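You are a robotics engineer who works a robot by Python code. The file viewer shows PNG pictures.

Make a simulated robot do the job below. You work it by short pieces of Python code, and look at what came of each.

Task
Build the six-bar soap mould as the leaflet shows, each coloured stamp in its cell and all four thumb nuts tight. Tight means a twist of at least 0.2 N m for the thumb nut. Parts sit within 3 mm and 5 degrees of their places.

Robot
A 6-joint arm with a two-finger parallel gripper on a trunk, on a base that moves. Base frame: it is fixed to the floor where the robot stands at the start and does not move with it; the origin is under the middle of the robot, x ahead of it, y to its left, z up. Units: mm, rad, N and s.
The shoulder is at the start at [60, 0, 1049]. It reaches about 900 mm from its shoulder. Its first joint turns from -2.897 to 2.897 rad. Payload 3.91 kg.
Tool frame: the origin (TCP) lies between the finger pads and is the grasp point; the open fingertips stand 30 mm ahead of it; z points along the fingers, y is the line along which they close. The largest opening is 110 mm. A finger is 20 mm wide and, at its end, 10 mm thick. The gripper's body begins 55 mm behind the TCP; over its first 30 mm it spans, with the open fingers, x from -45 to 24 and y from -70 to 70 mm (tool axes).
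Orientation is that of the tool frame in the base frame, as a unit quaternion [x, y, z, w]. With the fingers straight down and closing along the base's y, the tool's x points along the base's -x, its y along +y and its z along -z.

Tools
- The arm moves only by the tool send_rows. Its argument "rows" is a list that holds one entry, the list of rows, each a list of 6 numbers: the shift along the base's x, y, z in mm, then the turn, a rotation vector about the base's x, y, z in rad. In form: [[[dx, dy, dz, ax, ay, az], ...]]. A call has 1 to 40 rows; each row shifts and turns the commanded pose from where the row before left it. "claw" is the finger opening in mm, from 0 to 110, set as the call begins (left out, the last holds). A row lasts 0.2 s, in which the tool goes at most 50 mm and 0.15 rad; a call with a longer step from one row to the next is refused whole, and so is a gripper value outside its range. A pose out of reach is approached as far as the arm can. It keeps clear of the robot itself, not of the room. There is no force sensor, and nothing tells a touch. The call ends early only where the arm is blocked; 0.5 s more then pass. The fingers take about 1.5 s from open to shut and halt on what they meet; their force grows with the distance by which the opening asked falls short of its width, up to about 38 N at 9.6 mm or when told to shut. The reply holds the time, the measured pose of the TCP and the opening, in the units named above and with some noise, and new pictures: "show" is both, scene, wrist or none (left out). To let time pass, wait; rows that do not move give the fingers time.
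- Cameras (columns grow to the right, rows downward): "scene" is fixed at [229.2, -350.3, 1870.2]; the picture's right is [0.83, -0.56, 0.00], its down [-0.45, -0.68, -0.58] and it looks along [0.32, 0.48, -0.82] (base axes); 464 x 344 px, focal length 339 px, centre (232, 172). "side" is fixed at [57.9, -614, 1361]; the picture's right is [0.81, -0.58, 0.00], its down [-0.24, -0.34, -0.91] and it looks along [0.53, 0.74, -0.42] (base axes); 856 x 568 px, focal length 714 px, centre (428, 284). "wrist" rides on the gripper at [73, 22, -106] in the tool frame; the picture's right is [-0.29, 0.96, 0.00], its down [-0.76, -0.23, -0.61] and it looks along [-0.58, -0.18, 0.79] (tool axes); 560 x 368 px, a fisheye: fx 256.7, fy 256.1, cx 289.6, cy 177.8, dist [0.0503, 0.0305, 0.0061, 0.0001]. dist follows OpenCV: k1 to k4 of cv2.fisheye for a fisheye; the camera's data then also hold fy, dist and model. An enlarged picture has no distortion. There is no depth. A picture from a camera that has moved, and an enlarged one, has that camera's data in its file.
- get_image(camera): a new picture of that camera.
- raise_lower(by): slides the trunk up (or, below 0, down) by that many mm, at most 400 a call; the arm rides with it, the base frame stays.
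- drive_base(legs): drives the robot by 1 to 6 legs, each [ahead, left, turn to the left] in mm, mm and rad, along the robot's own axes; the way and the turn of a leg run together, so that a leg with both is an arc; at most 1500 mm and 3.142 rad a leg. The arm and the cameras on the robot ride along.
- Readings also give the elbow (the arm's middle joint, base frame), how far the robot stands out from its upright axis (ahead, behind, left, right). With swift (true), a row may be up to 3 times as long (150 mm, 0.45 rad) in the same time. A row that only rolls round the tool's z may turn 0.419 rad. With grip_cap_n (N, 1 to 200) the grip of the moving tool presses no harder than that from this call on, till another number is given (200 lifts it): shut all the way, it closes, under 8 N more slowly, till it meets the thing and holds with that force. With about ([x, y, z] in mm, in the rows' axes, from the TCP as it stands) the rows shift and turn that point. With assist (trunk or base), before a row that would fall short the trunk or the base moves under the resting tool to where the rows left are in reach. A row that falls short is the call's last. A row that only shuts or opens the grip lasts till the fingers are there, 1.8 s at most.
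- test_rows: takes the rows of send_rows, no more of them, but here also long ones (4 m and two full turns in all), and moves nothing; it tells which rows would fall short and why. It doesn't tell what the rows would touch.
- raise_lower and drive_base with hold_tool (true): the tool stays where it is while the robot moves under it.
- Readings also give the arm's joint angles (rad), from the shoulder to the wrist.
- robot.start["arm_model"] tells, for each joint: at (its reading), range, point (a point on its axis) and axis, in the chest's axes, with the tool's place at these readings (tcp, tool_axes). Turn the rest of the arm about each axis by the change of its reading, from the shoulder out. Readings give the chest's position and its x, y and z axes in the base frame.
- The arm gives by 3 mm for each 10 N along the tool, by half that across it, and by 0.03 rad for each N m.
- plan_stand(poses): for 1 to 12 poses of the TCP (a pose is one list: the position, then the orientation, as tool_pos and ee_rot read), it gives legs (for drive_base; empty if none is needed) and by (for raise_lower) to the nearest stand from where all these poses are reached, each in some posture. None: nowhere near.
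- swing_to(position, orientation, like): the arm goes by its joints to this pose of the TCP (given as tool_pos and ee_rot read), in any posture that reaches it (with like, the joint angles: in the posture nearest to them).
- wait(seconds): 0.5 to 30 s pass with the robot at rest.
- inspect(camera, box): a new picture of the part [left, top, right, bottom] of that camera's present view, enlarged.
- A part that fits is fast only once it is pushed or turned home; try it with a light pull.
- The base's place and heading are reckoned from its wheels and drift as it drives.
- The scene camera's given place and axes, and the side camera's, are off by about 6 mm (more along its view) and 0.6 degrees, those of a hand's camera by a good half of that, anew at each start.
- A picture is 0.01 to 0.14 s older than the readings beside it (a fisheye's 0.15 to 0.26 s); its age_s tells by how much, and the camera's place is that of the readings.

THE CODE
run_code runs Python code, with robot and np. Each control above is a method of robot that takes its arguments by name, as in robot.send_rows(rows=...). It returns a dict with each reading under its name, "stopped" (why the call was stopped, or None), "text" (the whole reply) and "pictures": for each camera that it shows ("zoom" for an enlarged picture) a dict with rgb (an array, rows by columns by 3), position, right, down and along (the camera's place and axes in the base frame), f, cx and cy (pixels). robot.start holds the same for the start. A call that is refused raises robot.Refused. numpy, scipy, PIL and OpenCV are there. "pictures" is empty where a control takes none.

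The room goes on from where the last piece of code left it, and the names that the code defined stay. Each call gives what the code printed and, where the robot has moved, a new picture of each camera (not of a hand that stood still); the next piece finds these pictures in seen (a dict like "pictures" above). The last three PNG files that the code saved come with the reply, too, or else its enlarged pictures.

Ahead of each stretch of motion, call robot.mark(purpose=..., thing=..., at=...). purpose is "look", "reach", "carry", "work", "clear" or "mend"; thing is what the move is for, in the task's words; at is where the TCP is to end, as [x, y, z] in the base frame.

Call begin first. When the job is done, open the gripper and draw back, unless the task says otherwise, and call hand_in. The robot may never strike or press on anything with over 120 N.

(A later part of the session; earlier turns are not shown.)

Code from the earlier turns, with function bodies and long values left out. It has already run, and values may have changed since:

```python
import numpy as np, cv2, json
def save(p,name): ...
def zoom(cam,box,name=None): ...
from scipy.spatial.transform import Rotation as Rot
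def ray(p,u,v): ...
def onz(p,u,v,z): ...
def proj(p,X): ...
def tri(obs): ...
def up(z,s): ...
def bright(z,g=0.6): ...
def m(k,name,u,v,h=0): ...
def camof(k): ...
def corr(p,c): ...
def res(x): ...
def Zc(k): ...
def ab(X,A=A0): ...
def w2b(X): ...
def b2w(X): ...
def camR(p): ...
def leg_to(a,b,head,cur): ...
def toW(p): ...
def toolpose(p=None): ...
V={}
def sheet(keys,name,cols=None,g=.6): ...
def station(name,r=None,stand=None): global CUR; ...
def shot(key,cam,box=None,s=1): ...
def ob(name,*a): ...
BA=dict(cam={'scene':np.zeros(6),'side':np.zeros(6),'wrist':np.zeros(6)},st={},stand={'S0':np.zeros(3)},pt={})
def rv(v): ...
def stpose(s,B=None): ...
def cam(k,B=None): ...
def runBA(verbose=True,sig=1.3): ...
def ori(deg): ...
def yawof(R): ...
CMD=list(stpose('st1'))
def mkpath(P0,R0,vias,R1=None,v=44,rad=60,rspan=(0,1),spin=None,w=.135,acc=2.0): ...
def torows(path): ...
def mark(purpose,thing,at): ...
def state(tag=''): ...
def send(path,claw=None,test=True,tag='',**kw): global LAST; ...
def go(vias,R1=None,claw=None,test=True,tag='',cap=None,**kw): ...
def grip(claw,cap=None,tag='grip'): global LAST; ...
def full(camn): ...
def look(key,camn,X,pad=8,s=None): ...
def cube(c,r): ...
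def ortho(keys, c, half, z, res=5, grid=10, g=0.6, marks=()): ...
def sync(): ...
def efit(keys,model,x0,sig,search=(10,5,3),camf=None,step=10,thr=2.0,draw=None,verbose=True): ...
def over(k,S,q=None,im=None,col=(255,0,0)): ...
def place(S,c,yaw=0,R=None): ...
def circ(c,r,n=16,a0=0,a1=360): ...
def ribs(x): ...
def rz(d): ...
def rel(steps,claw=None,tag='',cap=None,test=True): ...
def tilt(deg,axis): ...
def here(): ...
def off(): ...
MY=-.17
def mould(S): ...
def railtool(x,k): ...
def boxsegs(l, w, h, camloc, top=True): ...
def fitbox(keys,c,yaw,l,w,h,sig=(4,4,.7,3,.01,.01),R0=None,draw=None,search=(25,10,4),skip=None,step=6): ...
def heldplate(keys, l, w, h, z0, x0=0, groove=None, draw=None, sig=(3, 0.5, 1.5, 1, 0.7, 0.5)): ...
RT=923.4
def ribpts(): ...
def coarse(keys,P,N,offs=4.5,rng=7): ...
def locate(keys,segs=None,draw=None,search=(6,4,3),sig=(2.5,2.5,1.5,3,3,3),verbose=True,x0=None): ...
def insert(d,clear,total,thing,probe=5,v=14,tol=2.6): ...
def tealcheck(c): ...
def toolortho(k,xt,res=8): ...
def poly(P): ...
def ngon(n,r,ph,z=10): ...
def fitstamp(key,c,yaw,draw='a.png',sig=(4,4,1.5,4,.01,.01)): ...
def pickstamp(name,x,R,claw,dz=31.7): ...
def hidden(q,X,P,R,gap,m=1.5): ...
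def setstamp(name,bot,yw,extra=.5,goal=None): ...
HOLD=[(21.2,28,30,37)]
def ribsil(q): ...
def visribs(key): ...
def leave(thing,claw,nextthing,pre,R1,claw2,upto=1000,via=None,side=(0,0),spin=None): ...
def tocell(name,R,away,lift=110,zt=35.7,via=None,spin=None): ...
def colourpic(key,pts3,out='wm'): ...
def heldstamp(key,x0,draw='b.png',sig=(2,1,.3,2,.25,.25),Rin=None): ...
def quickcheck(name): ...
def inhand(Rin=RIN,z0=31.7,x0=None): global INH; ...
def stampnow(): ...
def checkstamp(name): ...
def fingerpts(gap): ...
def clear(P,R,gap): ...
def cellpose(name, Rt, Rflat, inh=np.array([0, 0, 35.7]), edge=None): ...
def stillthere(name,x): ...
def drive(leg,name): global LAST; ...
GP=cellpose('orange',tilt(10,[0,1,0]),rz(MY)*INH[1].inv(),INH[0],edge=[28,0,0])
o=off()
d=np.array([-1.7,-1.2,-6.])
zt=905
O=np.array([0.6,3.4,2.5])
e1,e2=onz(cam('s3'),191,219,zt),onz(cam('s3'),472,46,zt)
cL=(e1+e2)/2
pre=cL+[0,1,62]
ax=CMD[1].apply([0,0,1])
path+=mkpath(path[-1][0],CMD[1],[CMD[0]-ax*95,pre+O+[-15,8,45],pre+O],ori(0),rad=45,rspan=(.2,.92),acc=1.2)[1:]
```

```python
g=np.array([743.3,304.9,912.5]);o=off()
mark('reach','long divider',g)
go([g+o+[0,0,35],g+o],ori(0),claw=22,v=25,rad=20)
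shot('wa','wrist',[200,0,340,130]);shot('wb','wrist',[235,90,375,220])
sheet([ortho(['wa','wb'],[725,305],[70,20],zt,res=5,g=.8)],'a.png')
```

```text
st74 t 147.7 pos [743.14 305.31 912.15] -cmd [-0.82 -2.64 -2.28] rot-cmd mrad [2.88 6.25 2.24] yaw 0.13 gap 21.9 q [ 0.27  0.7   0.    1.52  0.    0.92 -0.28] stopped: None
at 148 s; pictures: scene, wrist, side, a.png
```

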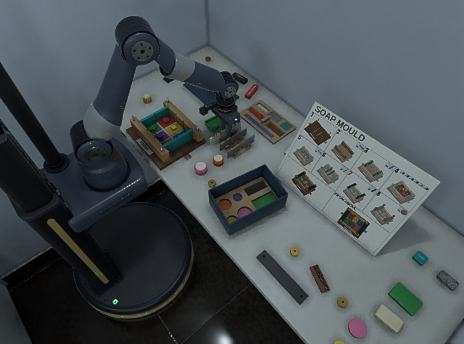

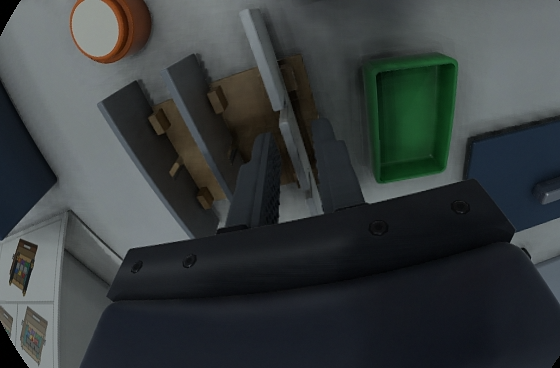

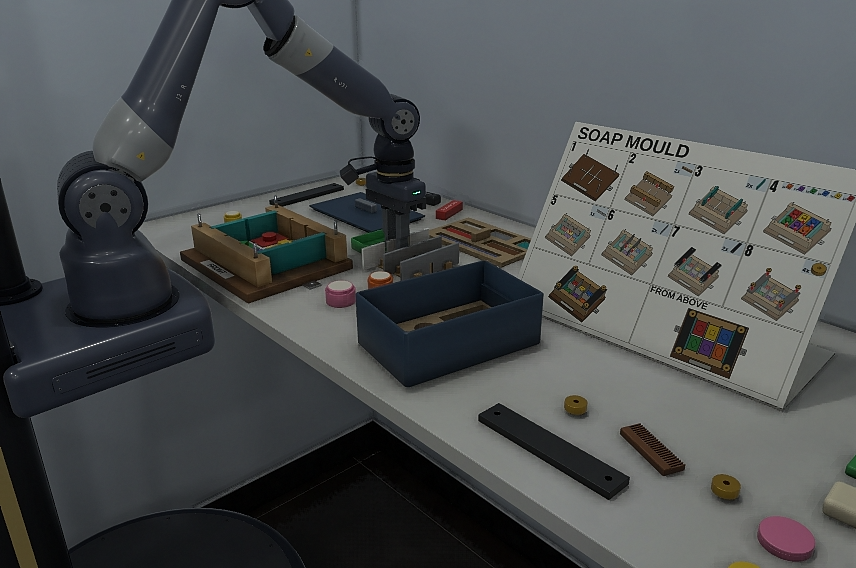

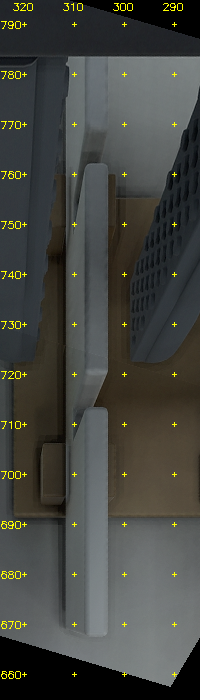

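```python
grip(0)
hov=mould([[-.4,0,984]])[0]
mark('carry','long divider',hov)
go([CMD[0]+[0,0,112],hov+O+[12,-8,42],hov+O],ori(-90+MY),rad=45,rspan=(.2,.85))
shot('wa','wrist',[200,0,340,130]);shot('wb','wrist',[235,90,375,220]);shot('wc','wrist',[290,0,440,140]);shot('wd','wrist',[130,30,280,180])
look('da','side',cube([569.6,449,940],[15,85,35]));look('sa','scene',cube([569.6,449,940],[25,85,30]))
sheet(['wa','wb','wc','wd'],'a.png',cols=2,g=.55);sheet(['da'],'b.png');sheet(['sa'],'c.png')
```

```text
grip st75 t 148.5 pos [742.95 305.42 911.82] -cmd [-1.   -2.53 -2.61] rot-cmd mrad [2.85 6.71 1.23] yaw 0.07 gap 3.8 q [ 0.27  0.7   0.    1.52  0.    0.92 -0.28] stopped: None
 st76 t 152.9 pos [570.09 448.73 984.65] -cmd [ 0.29 -3.57 -1.85] rot-cmd mrad [ 3.02 -0.56  3.03] yaw -90.00 gap 3.8 q [-0.07  0.13  0.    2.08  0.01  0.94  1.63] stopped: None
at 153 s; pictures: scene, wrist, side, a.png, b.png, c.png
```

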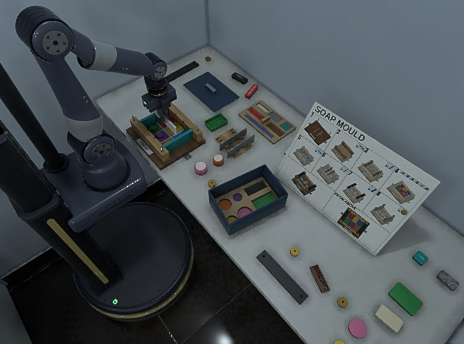

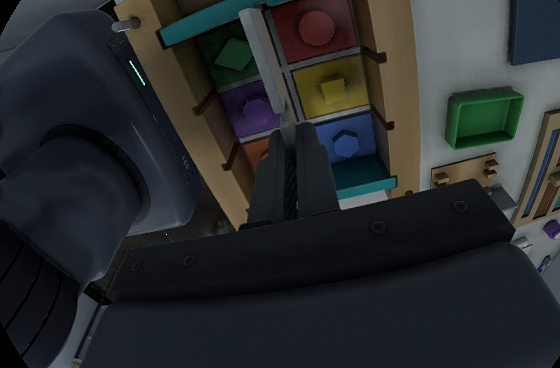

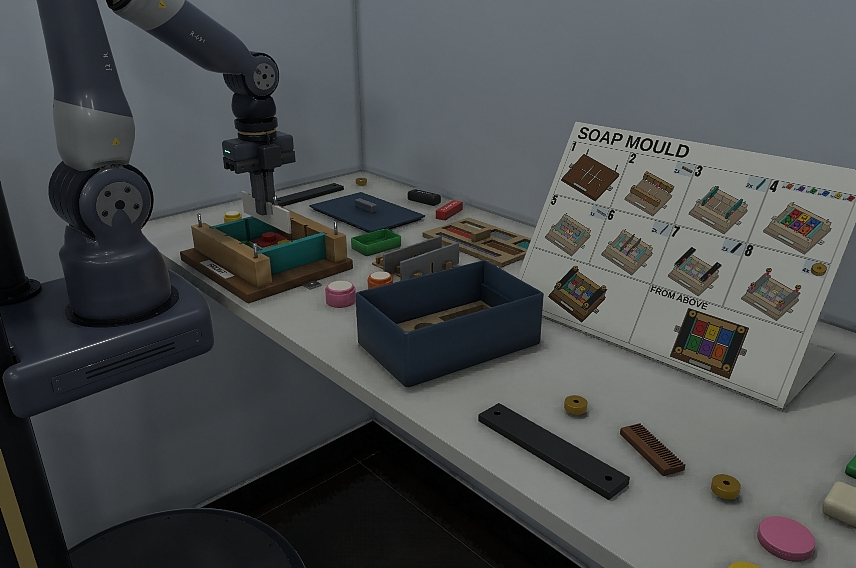

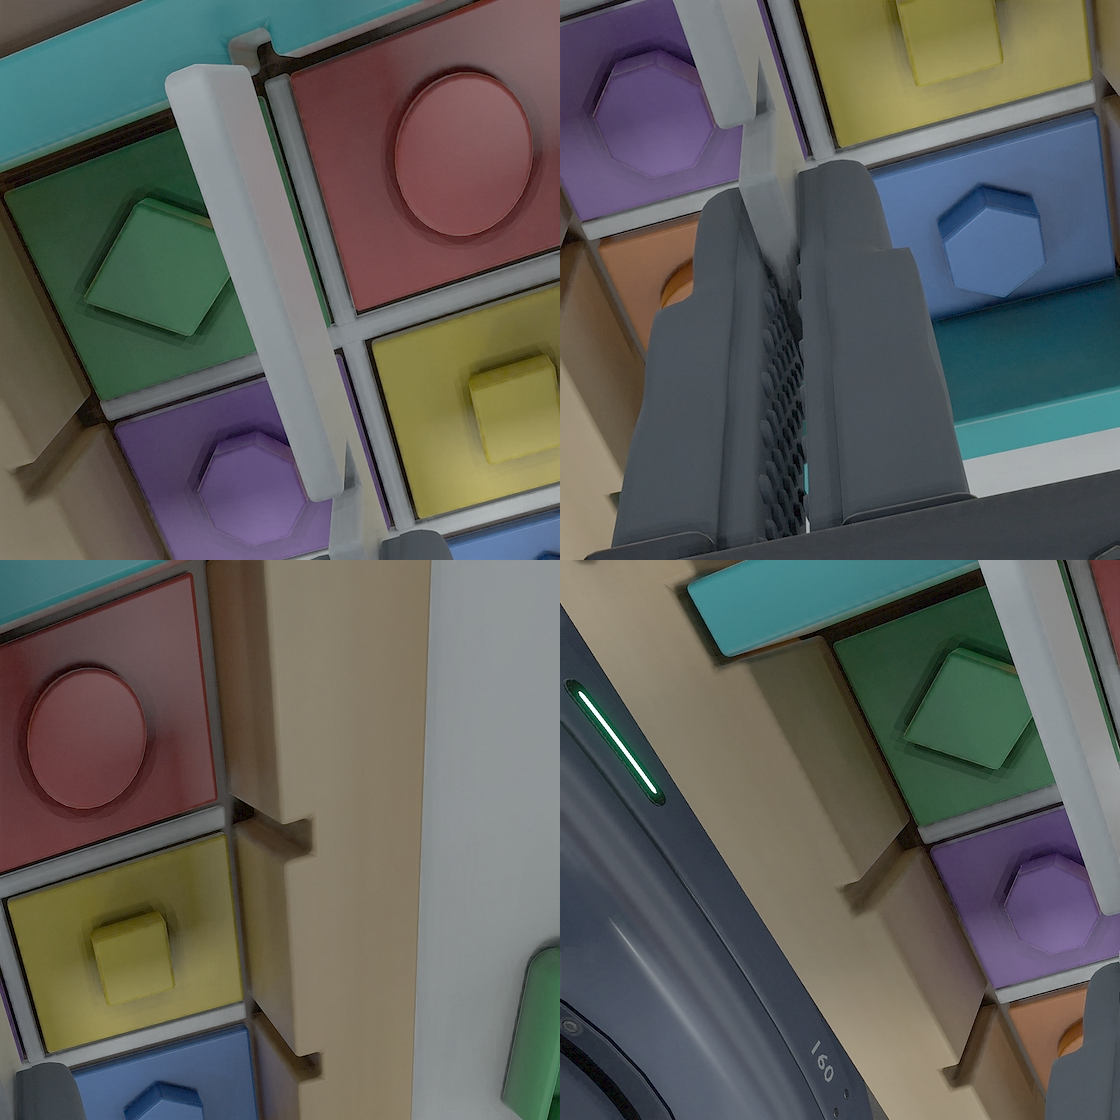

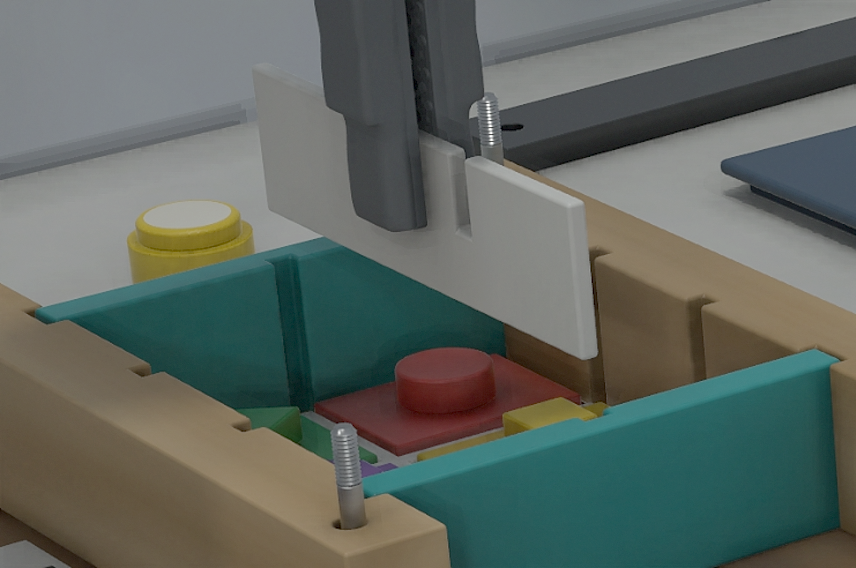

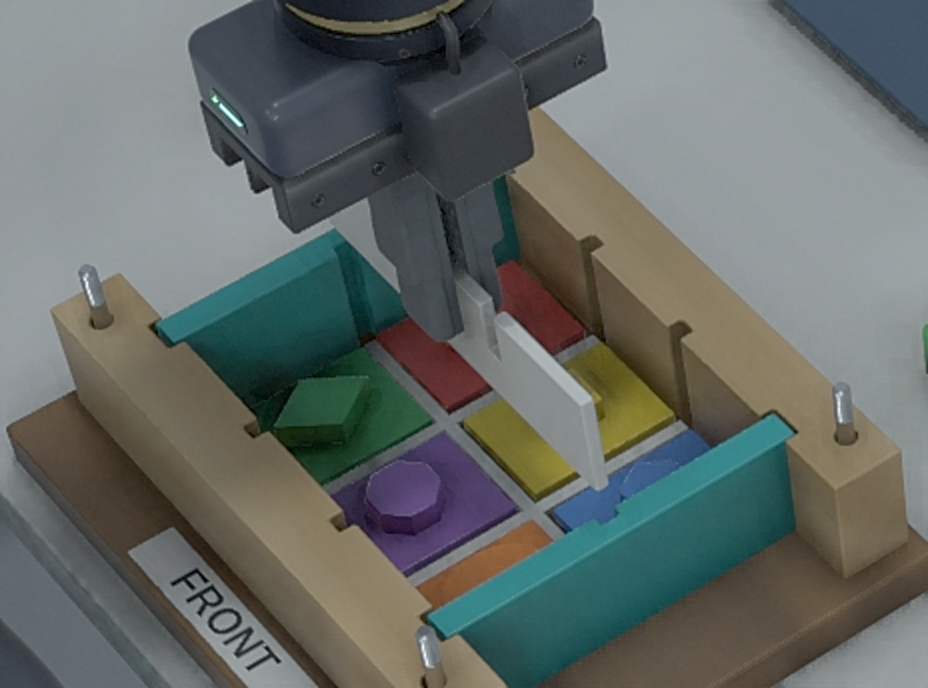

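```python
A,B=cam('da'),cam('sa')
for n,a,b in[('top R',(576,202),(586,397)),('bot R',(590,358),(600,487)),('groove R back corners',(577,417),(596,520)),('g2',(605,408),(614,510)),('groove L',(274,263),(335,252)),('gL2',(296,255),(350,240))]:print(n,*tri([(A,*a),(B,*b)]))
P,R=here()
def plane_y(q,u,v,a):o,d=ray(q,u,v);return o+d*(a-o[0])/d[0]
print('left end',plane_y(A,253,67,567.6),plane_y(A,268,206,567.6),'right',plane_y(A,567,205,567.6),plane_y(A,583,359,567.6))
HOLD[0]=(78,3,9,52);K=['wa','wb','wc','wd']
c0=coarse(K,*ribpts());BA['st'][CUR]=c0;locate(K,segs=visribs('wa'),x0=c0,sig=(2.5,2.5,.15,3,3,3))
def heldthin(keys,L,w,h,z0,x0=0,draw='b.png',sig=(2,.3,.5,1,.4,.15),lo=31):
    P,R=stpose(V[keys[0]]['st'])
    def pose(x): return P+R.apply(x[:3]),R*Rot.from_euler('zy',x[3:5],degrees=True)
    def model(x,k):
        hw=x[5]/2;ze=h-.3 if x0+L<70 else .3
        S=[[(lo,-hw,.3),(L-2,-hw,.3)],[(lo,hw,h-.3),(L-2,hw,h-.3)],[(L,-hw+.7,ze),(L,hw-.7,ze)]]+([[(L,hw,2),(L,hw,h-2)]] if x0+L>70 else [[(L,-hw,2),(L,-hw,h-2)]])
        c,Rr=pose(x);return place(S,c,R=Rr)
    x=efit(keys,model,[x0,0,z0,0,0,w],sig,search=(12,6,3),step=4,draw=draw)
    c,Rr=pose(x);F=place([[L,0,h],[-L,0,h]],c,R=Rr);print('bottom ends',F[0],F[1],'mid',F.mean(0),'yaw %.2f'%yawof(Rr));return c,Rr,F
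c,Rr,F=heldthin(['wa'],76.5,4.7,40,10)
mk=place([[s*76.5,t*2.35,40] for s in(1,-1) for t in(1,-1)],c,R=Rr)
sheet([ortho(K,[570,449],[75,95],RT,res=5.5,marks=mk,g=.55)],'a.png')
```

```text
top R [569.83 372.57 977.73] [0.16, 0.16]
bot R [568.72 371.31 938.63] [0.48, 0.48]
groove R back corners [565.56 373.25 923.62] [0.16, 0.16]
g2 [572.29 372.05 924.52] [0.29, 0.29]
groove L [567.23 524.5  923.31] [0.34, 0.34]
gL2 [574.13 525.6  923.6 ] [0.55, 0.55]
left end [567.6  523.42 977.2 ] [567.6  524.11 939.13] right [567.6  372.74 977.45] [567.6  371.78 938.53]
fit [-2.76  0.08  0.11 -3.6  -1.83 -9.58] sd [0.28 0.25 0.14 2.46 2.63 1.17] n 270 inl 0.75
located st76 [567.33 448.81 984.76] yaw -90.55 axis [ 2.39 -0.6 ] cmd-true [2.47 3.49 1.74]
fit [-0.88 -0.25  9.72  0.07 -0.87  4.82] sd [0.06 0.09 0.47 0.07 0.18 0.05] n 198 inl 0.98
bottom ends [568.01 523.78 933.84] [566.36 370.81 936.24] mid [567.18 447.3  935.04] yaw -90.62
at 153 s; pictures: b.png, a.png
```

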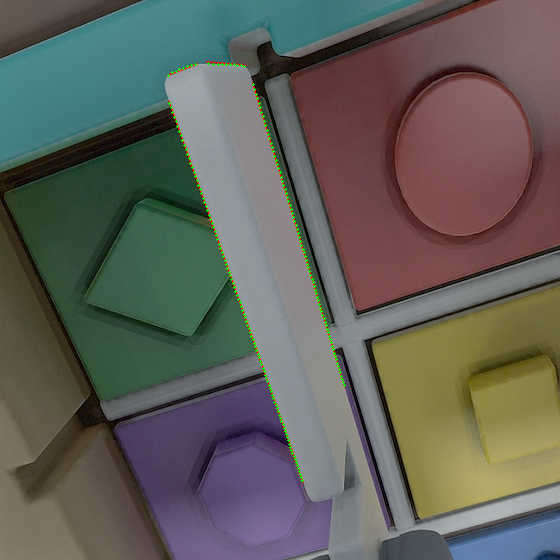

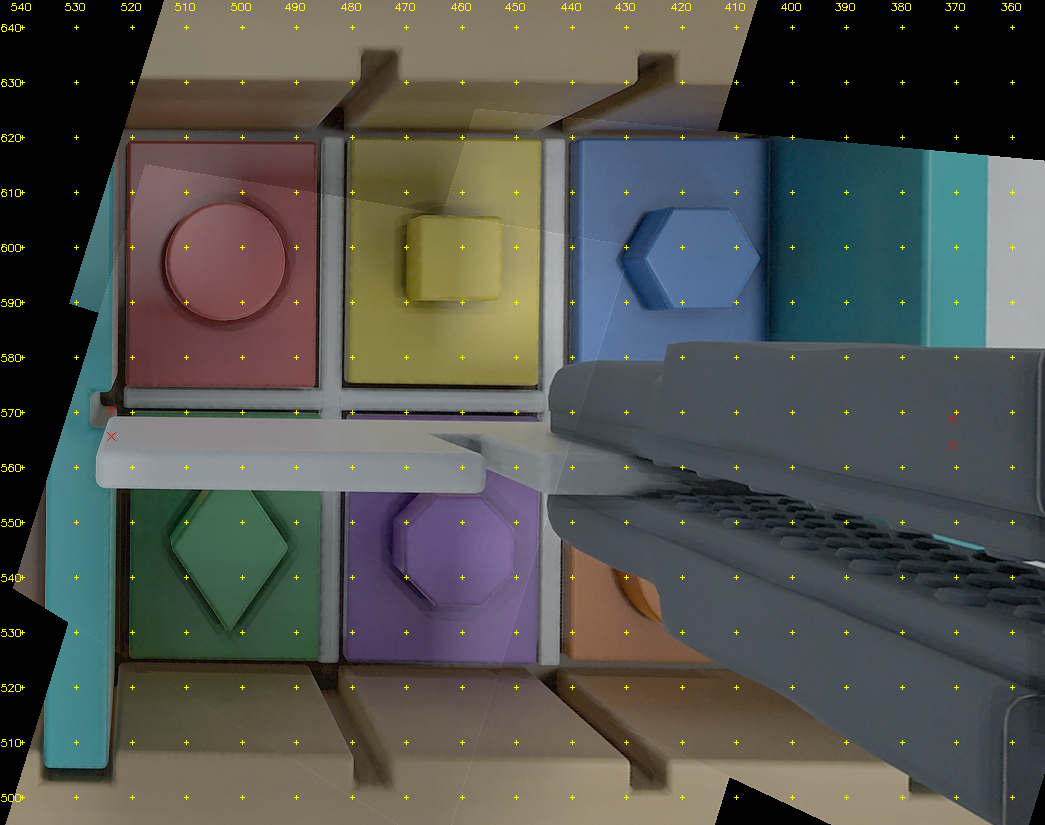

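```python
mark('carry','long divider',[569.6,449.5,928])
rel([[1.,1.3,-3,-.45],[.4,.6,-4,-.2],[0,0,-2.5]])
shot('wa','wrist',[215,0,315,90]);shot('wb','wrist',[235,90,375,220])
look('da','side',cube([569.6,449,925],[15,85,25]));look('sa','scene',cube([569.6,373,935],[25,25,25]))
sheet(['wa'],'a.png',g=.55);sheet(['da'],'b.png');sheet(['sa'],'c.png')
```

```text
st77 t 153.8 pos [571.06 451.49 975.09] -cmd [-0.14 -2.72 -1.91] rot-cmd mrad [ 1.78 -0.15 -3.08] yaw -91.00 gap 3.8 q [-0.08  0.16  0.    2.09  0.    0.9   1.66] stopped: None
at 154 s; pictures: scene, wrist, side, a.png, b.png, c.png
```

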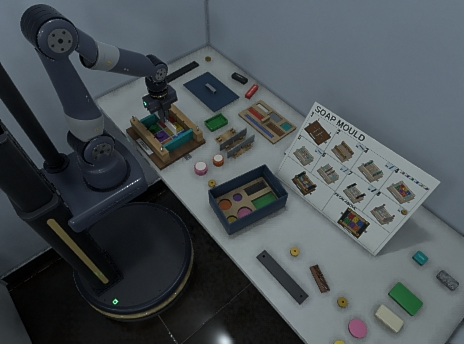

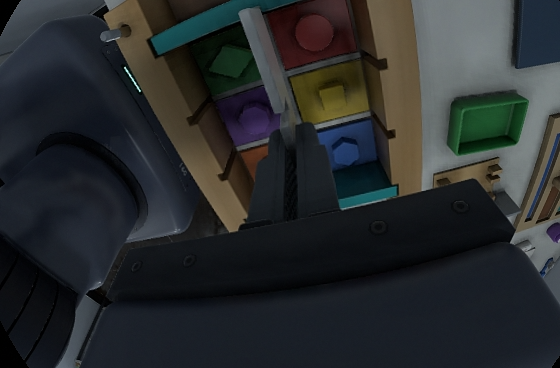

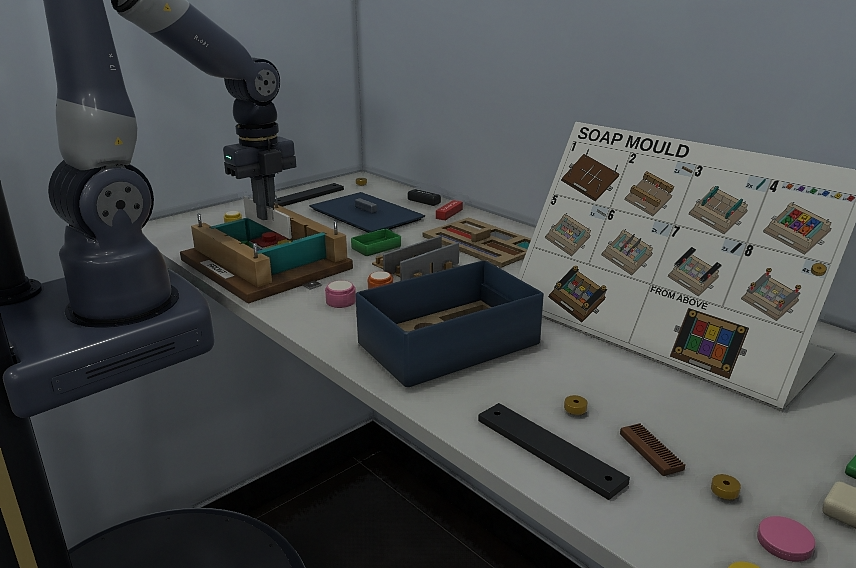

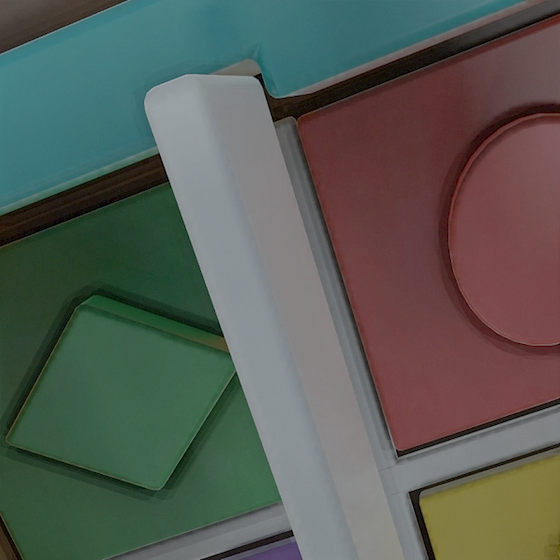

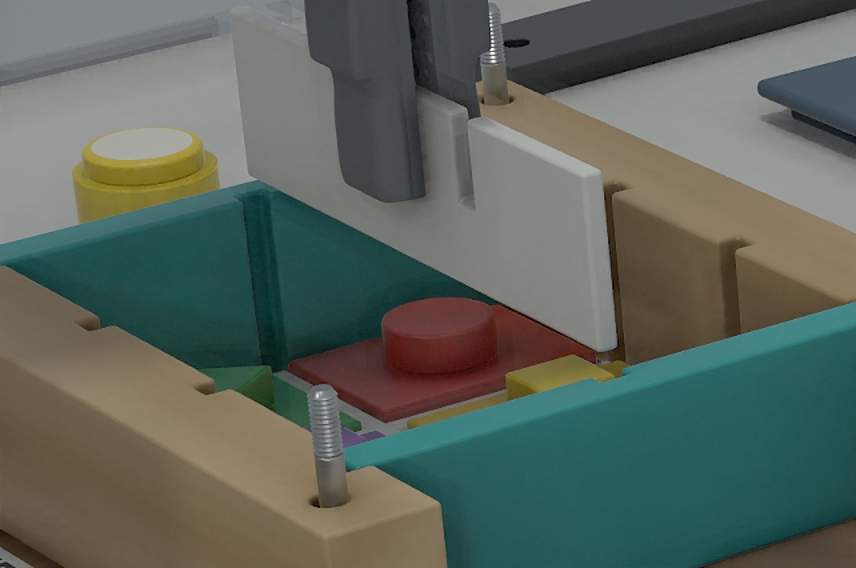

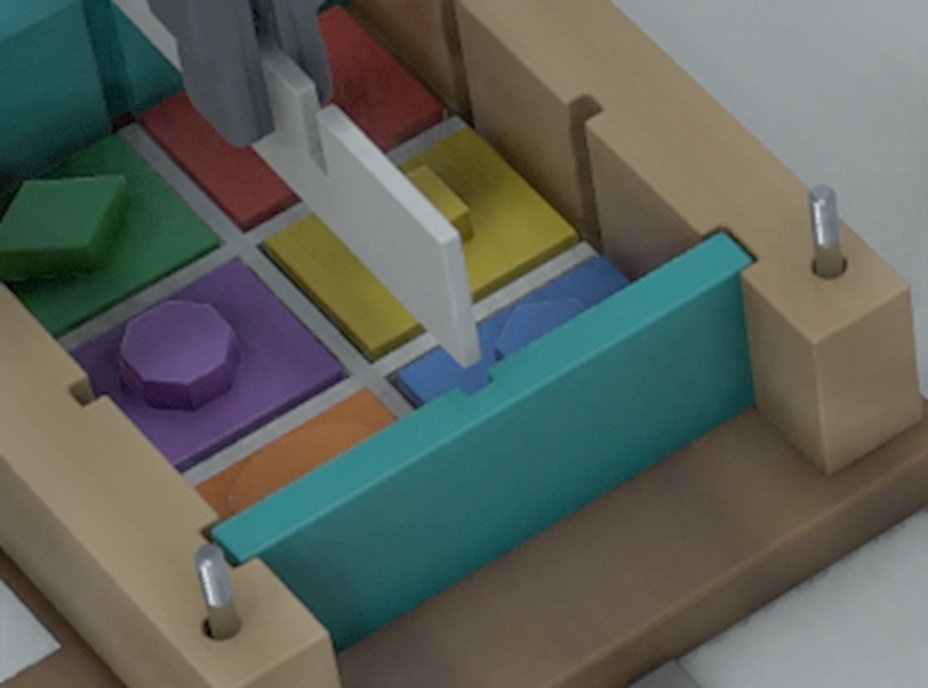

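```python
A,B=cam('da'),cam('sa')
for n,a,b in[('top R',(592,171),(449,235)),('bot R',(607,349),(472,363)),('groove R f',(597,381),(467,395)),('groove R b',(628,373),(494,380))]:print(n,*tri([(A,*a),(B,*b)]))
print('scene only: groove',onz(B,467,395,923.7),onz(B,494,380,923.7),'mouth',onz(B,458,389,923.7),onz(B,487,371,923.7))
Wq=cam('wa');zb=here()[0][2]-47.5
print('wrist: groove',onz(Wq,254,59,923.7),onz(Wq,271,97,923.7),'divider corner',onz(Wq,260,77,zb))
```

```text
top R [569.84 373.6  968.38] [0.12, 0.12]
bot R [569.42 373.11 929.09] [0.04, 0.04]
groove R f [565.45 371.   923.53] [0.27, 0.27]
groove R b [572.49 370.58 923.59] [0.0, 0.0]
scene only: groove [565.6  370.71 923.7 ] [572.44 370.49 923.7 ] mouth [565.1  373.32 923.7 ] [572.76 373.53 923.7 ]
wrist: groove [574.6  527.98 923.7 ] [575.08 524.6  923.7 ] divider corner [575.04 526.34 927.59]
at 154 s; pictures: none, as the robot has not moved
```

```python
insert((-.95,-.3,.3),5.4,48.3,'long divider')
look('sa','scene',cube([569.6,449,910],[70,85,15]));sheet(['sa'],'c.png')
```

```text
st78 t 154.9 pos [569.63 451.15 963.84] -cmd [-0.62 -2.75 -2.76] rot-cmd mrad [2.06 0.99 1.98] yaw -90.41 gap 3.8 q [-0.08  0.18  0.    2.1   0.    0.85  1.65] stopped: None
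sank 11.2 of 10.4
 st79 t 156.2 pos [570.1  451.03 928.37] -cmd [-0.15 -2.87 -0.33] rot-cmd mrad [ 4.83 -0.38 -0.63] yaw -90.56 gap 3.8 q [-0.07  0.28  0.    2.14  0.01  0.71  1.64] stopped: None
total sank 46.7 of 48.3
at 156 s; pictures: scene, wrist, side, c.png
```

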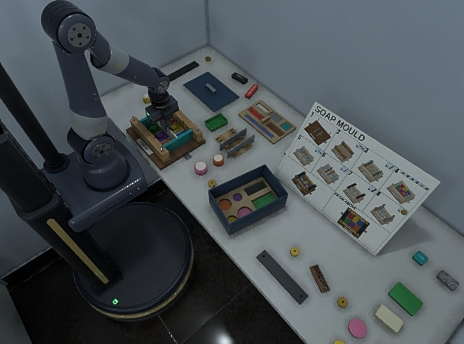

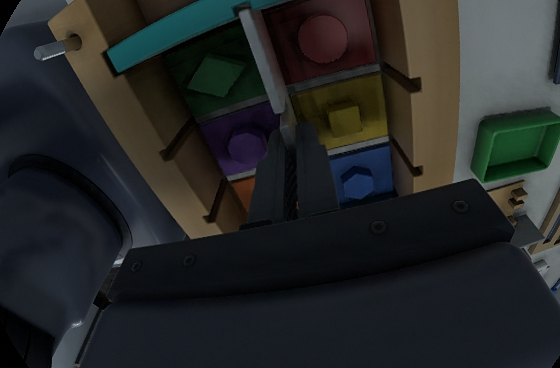

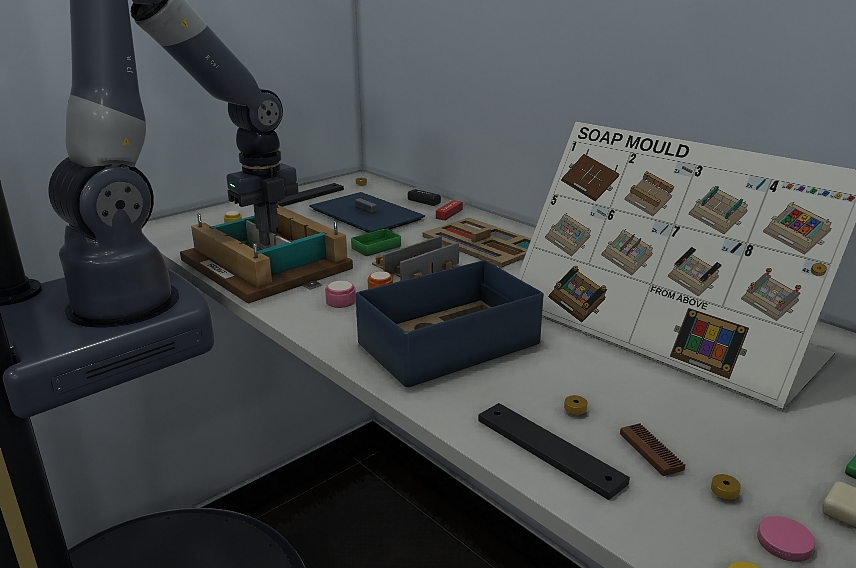

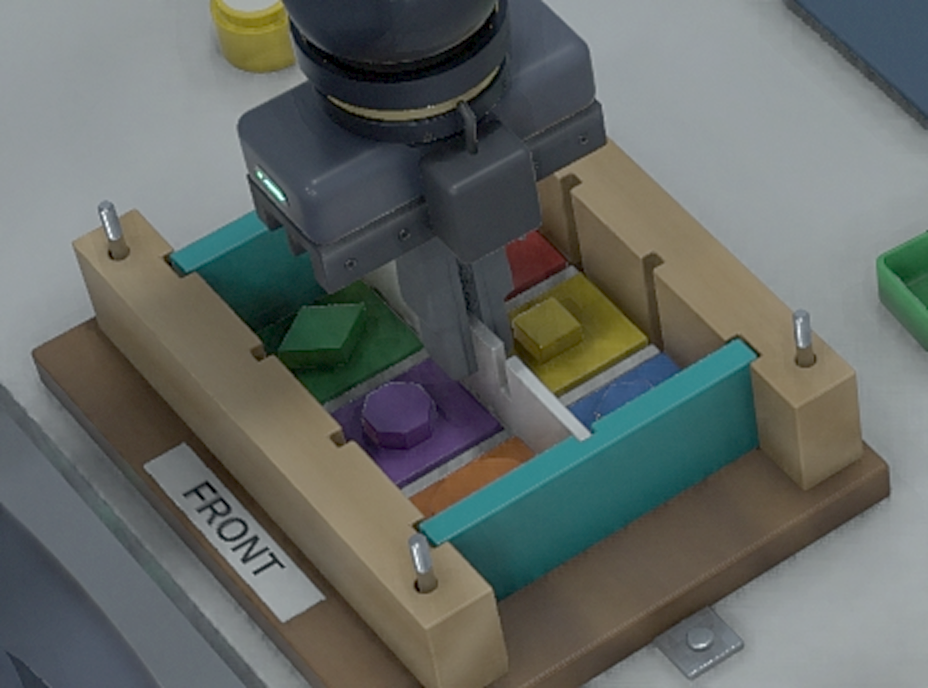

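```python
leave('long divider',20,'first cross divider',np.array([718,260.5,965.]),ori(0),22,upto=998)
look('wa','wrist',cube([705,260.5,885],[35,15,22]));look('wb','wrist',cube([775,260.5,885],[40,15,22]))
look('sa','scene',cube([569.6,449,915],[70,85,10]));look('da','side',cube([569.6,449,915],[70,85,10]));sheet(['sa'],'c.png');sheet(['da'],'b.png')
sheet([ortho(['wa','wb'],[741,250],[80,45],903,res=5,g=.6)],'a.png')
```

```text
grip st80 t 156.7 pos [570.82 450.83 925.86] -cmd [ 0.57 -3.07 -2.84] rot-cmd mrad [ 4.25 -0.4  -0.25] yaw -90.53 gap 19.7 q [-0.07  0.29  0.    2.15  0.01  0.7   1.65] stopped: None
 st81 t 161.1 pos [718.19 260.83 964.98] -cmd [-0.41 -3.07 -2.52] rot-cmd mrad [ 4.73  3.84 -1.59] yaw -0.09 gap 19.7 q [ 0.38  0.59  0.    1.52  0.    1.04 -0.38] stopped: None
at 161 s; pictures: scene, wrist, side, c.png, b.png, a.png
```

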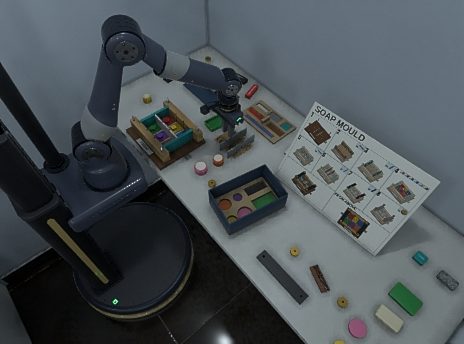

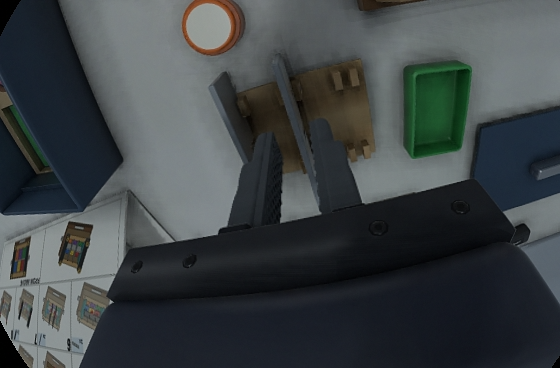

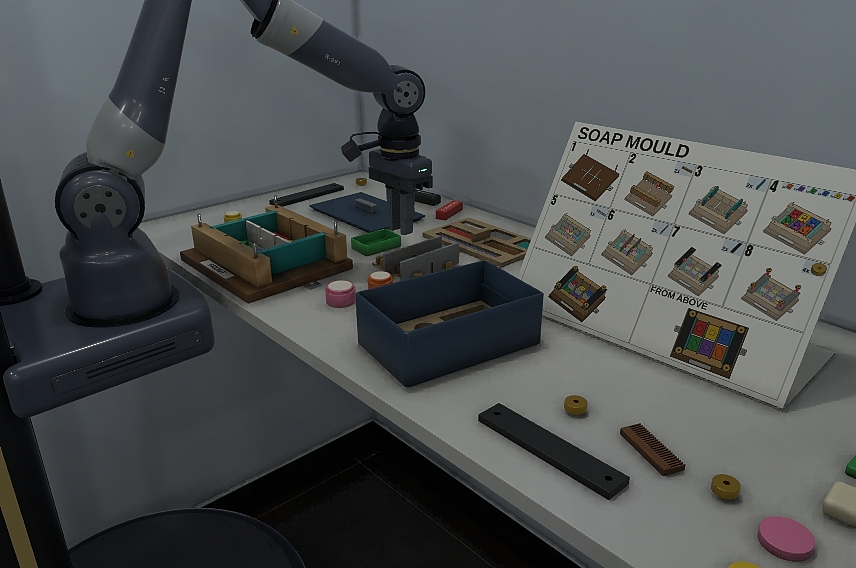

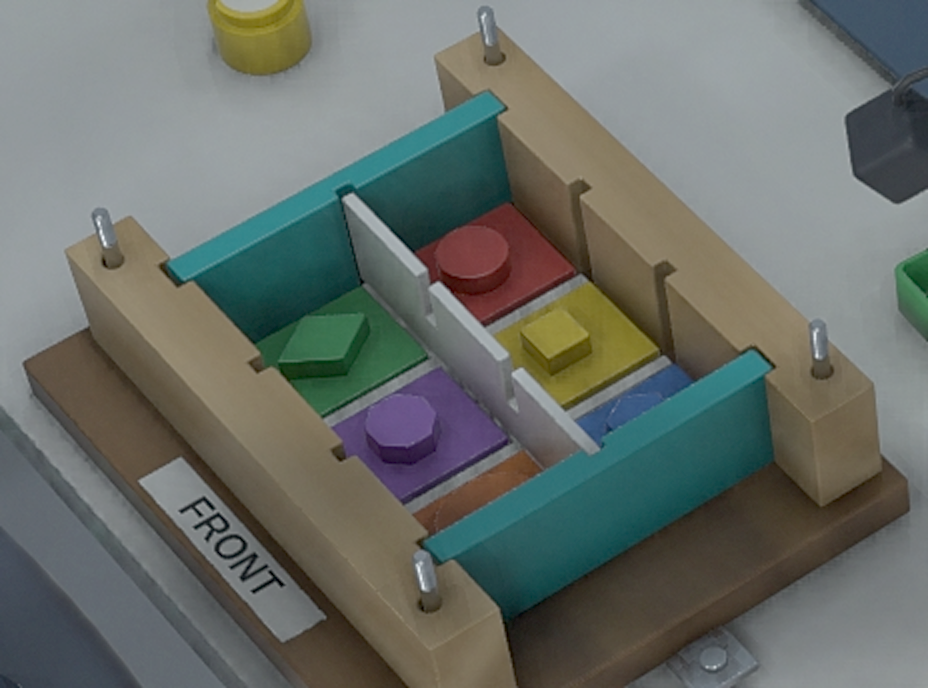

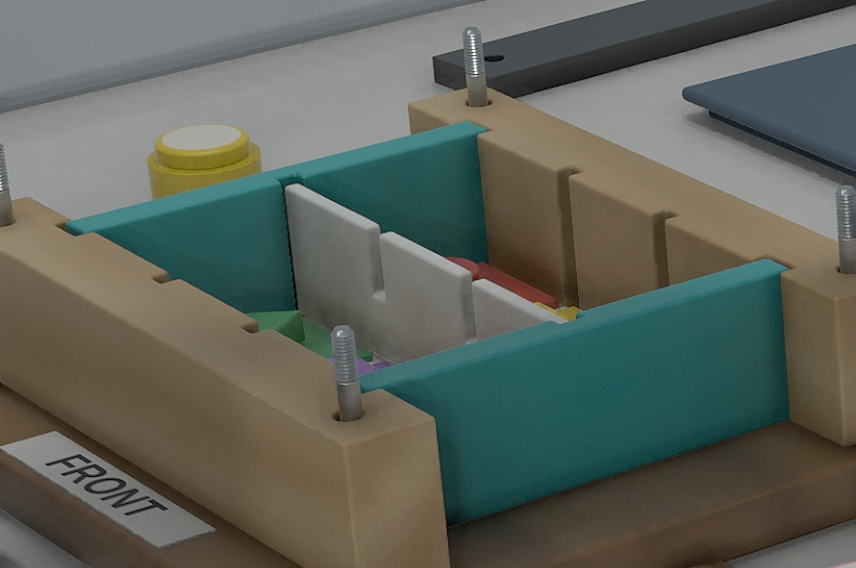

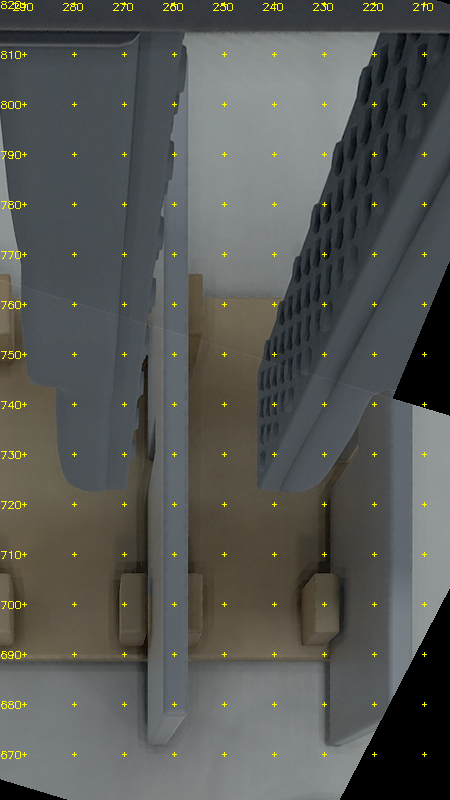

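```python
A,B=cam('da'),cam('sa')
for n,a,b in[('L end top',(293,186),(349,197)),('notch1 right corner',(389,234),(437,285)),('notch2 right corner',(481,281),(520,371)),('BL stud',(471,28),(485,8)),('BR stud',(845,187),(817,322)),('FR stud',(342,327),(423,553))]:print(n,*tri([(A,*a),(B,*b)]))
sheet([ortho(['sa'],[570,449],[90,115],923.6,res=5,g=.6)],'a.png')
g=np.array([718.8,259.7,912.5]);o=off()
mark('reach','first cross divider',g)
go([g+o+[0,0,35],g+o],ori(0),v=25,rad=20)
```

```text
L end top [570.94 523.19 921.12] [0.01, 0.01]
notch1 right corner [571.14 468.99 920.81] [0.08, 0.08]
notch2 right corner [570.36 418.13 920.94] [0.18, 0.18]
BL stud [647.75 546.12 947.33] [0.1, 0.1]
BR stud [647.3  351.19 947.33] [0.01, 0.01]
FR stud [492.36 352.18 947.12] [0.32, 0.32]
 st82 t 162.4 pos [718.1  260.24 913.38] -cmd [-1.11 -2.53 -1.64] rot-cmd mrad [ 5.51  4.32 -1.96] yaw -0.11 gap 19.7 q [ 0.38  0.68  0.    1.55  0.    0.91 -0.38] stopped: None
at 162 s; pictures: scene, wrist, side, a.png
```

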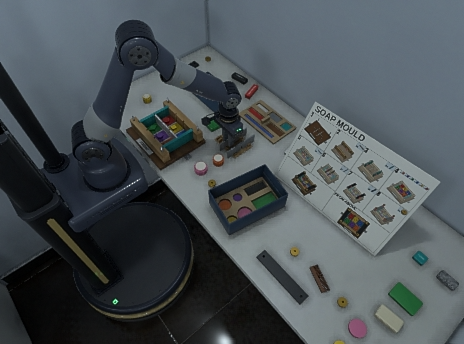

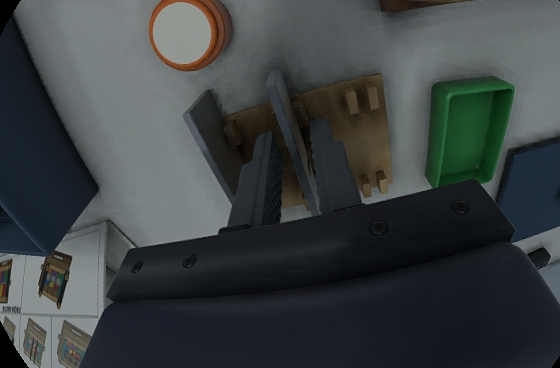

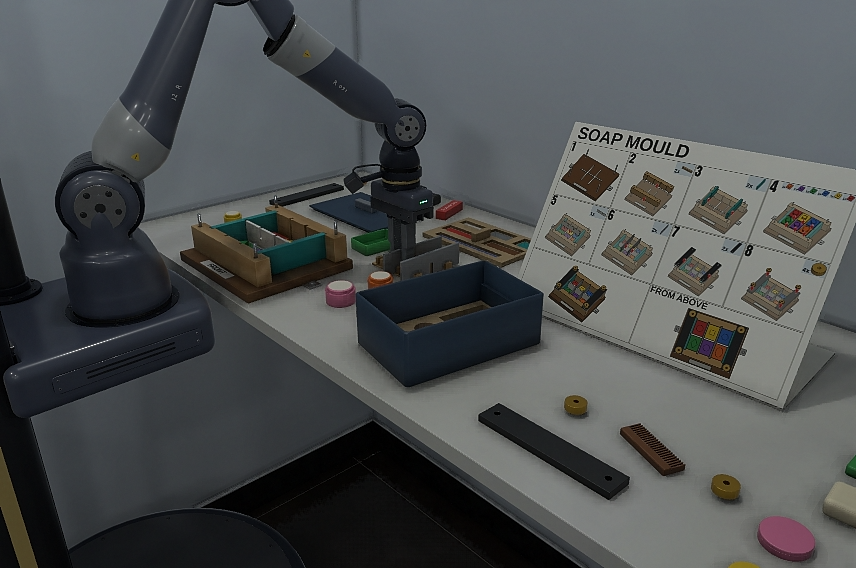

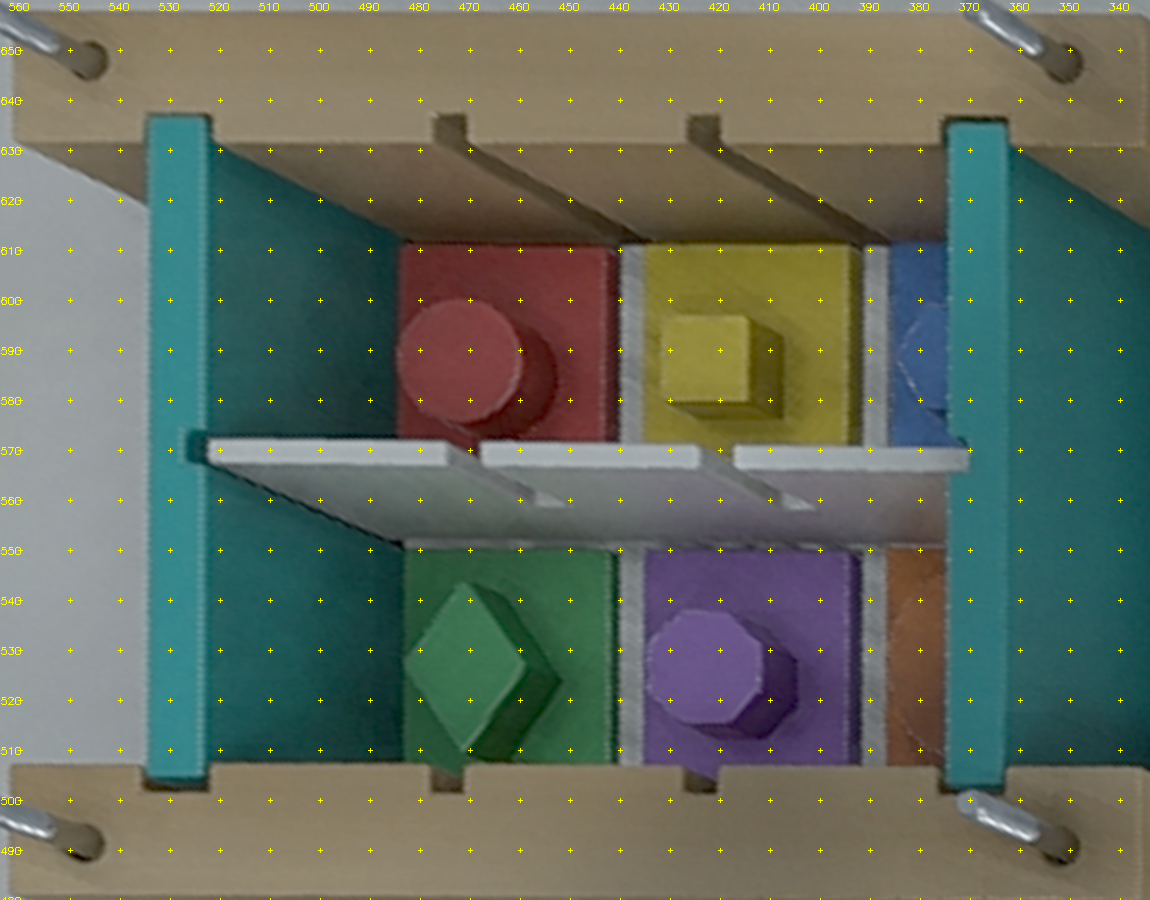

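```python
grip(0)
hov=np.array([570.6-25.5,474.1,977.5])
mark('carry','first cross divider',hov)
go([CMD[0]+[0,0,112],hov+O+[6,-8,46],hov+O],ori(-.25),rad=40,rspan=(.2,.85))
def thinlook(b):
    shot('wa','wrist',[225,30,335,140]);shot('wb','wrist',[235,90,375,220])
    look('da','side',cube([569.6,b,940],[72,10,35]));look('sa','scene',cube([569.6,b,940],[72,15,30]))
    sheet(['wa'],'a.png',g=.55);sheet(['da'],'b.png');sheet(['sa'],'c.png')
thinlook(474)
```

```text
grip st83 t 163.2 pos [717.97 260.29 913.15] -cmd [-1.24 -2.48 -1.86] rot-cmd mrad [ 5.49  5.71 -1.97] yaw -0.11 gap 3.8 q [ 0.38  0.68  0.    1.55  0.    0.91 -0.38] stopped: None
 st84 t 166.5 pos [544.39 475.58 978.28] -cmd [-1.31 -1.92 -1.72] rot-cmd mrad [5.42 5.33 2.64] yaw -0.10 gap 3.8 q [-0.18  0.09  0.    2.14  0.01  0.91  0.18] stopped: None
at 167 s; pictures: scene, wrist, side, a.png, b.png, c.png
```

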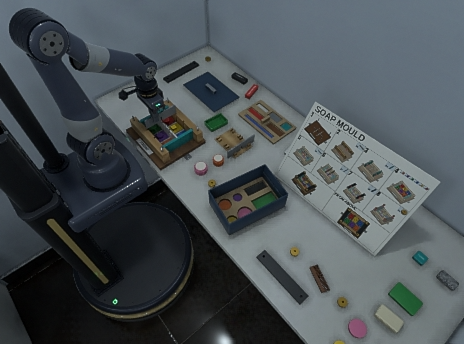

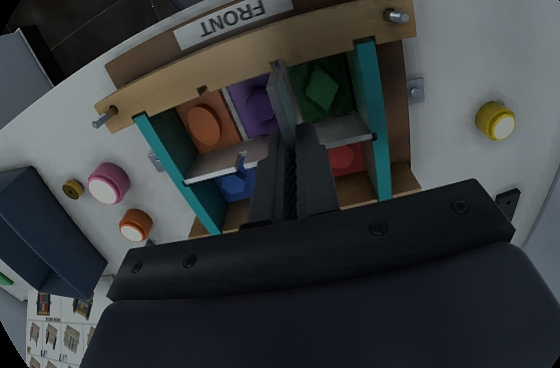

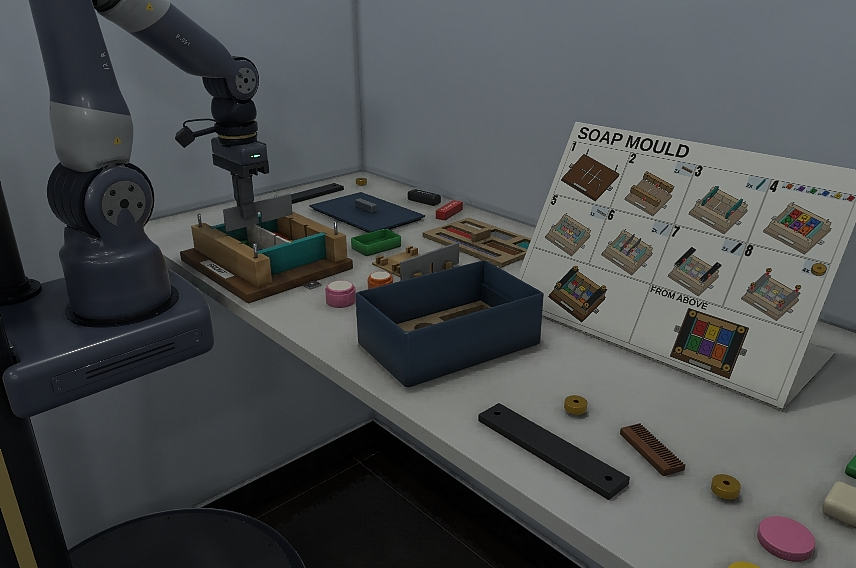

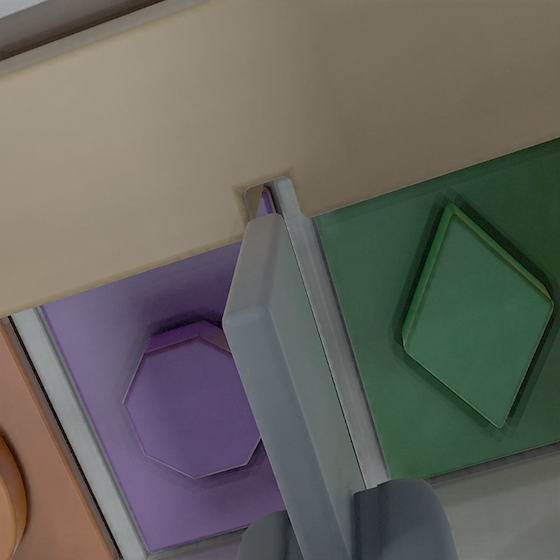

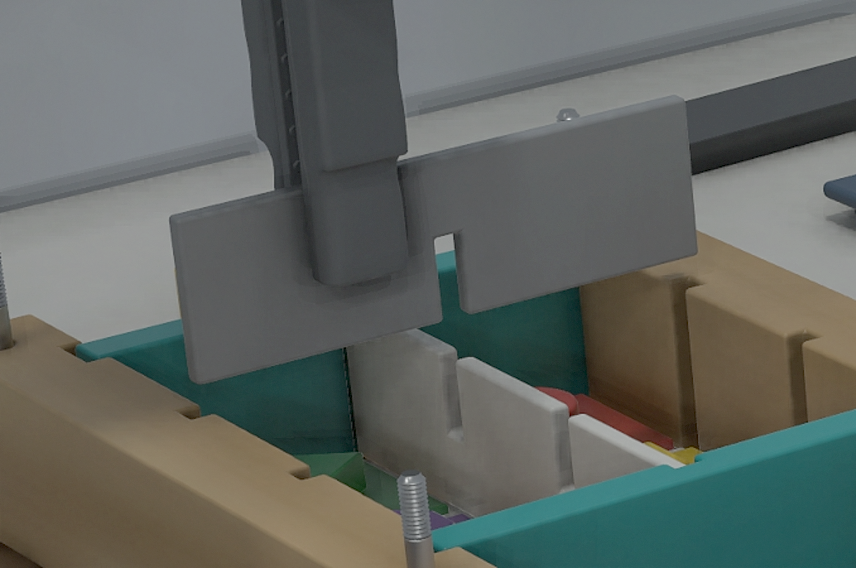

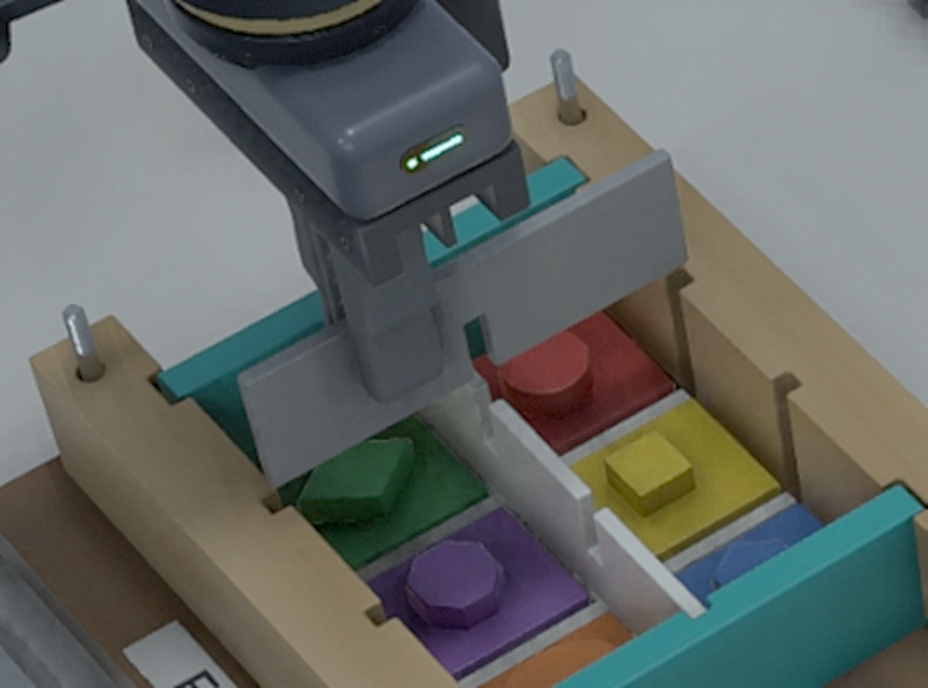

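```python
A,B=cam('da'),cam('sa')
for n,a,b in[('front bot',(196,385),(270,487)),('back bot',(698,253),(689,262)),('front top',(176,220),(243,381)),('back top',(686,99),(671,157)),('notch back',(465,316),(499,368)),('slotF right deep',(190,419),(275,512)),('slotB right deep',(705,281),(693,279))]:print(n,*tri([(A,*a),(B,*b)]))
Wq=cam('wa');zb=here()[0][2]-48.5
print('wrist slot',onz(Wq,243,189,923.6),onz(Wq,291,175,923.6),'divider bottom front corners',onz(Wq,250,220,zb),onz(Wq,281,211,zb))
```

```text
front bot [504.2  473.6  930.28] [0.44, 0.44]
back bot [635.92 470.11 931.65] [0.12, 0.12]
front top [505.   474.11 969.37] [0.23, 0.23]
back top [636.29 470.47 970.21] [0.33, 0.33]
notch back [573.68 471.61 930.37] [0.64, 0.64]
slotF right deep [502.17 472.4  922.87] [0.51, 0.51]
slotB right deep [636.98 470.56 924.14] [0.53, 0.53]
wrist slot [501.11 473.84 923.6 ] [501.35 480.25 923.6 ] divider bottom front corners [503.67 474.27 929.78] [503.8  478.31 929.78]
at 167 s; pictures: none, as the robot has not moved
```

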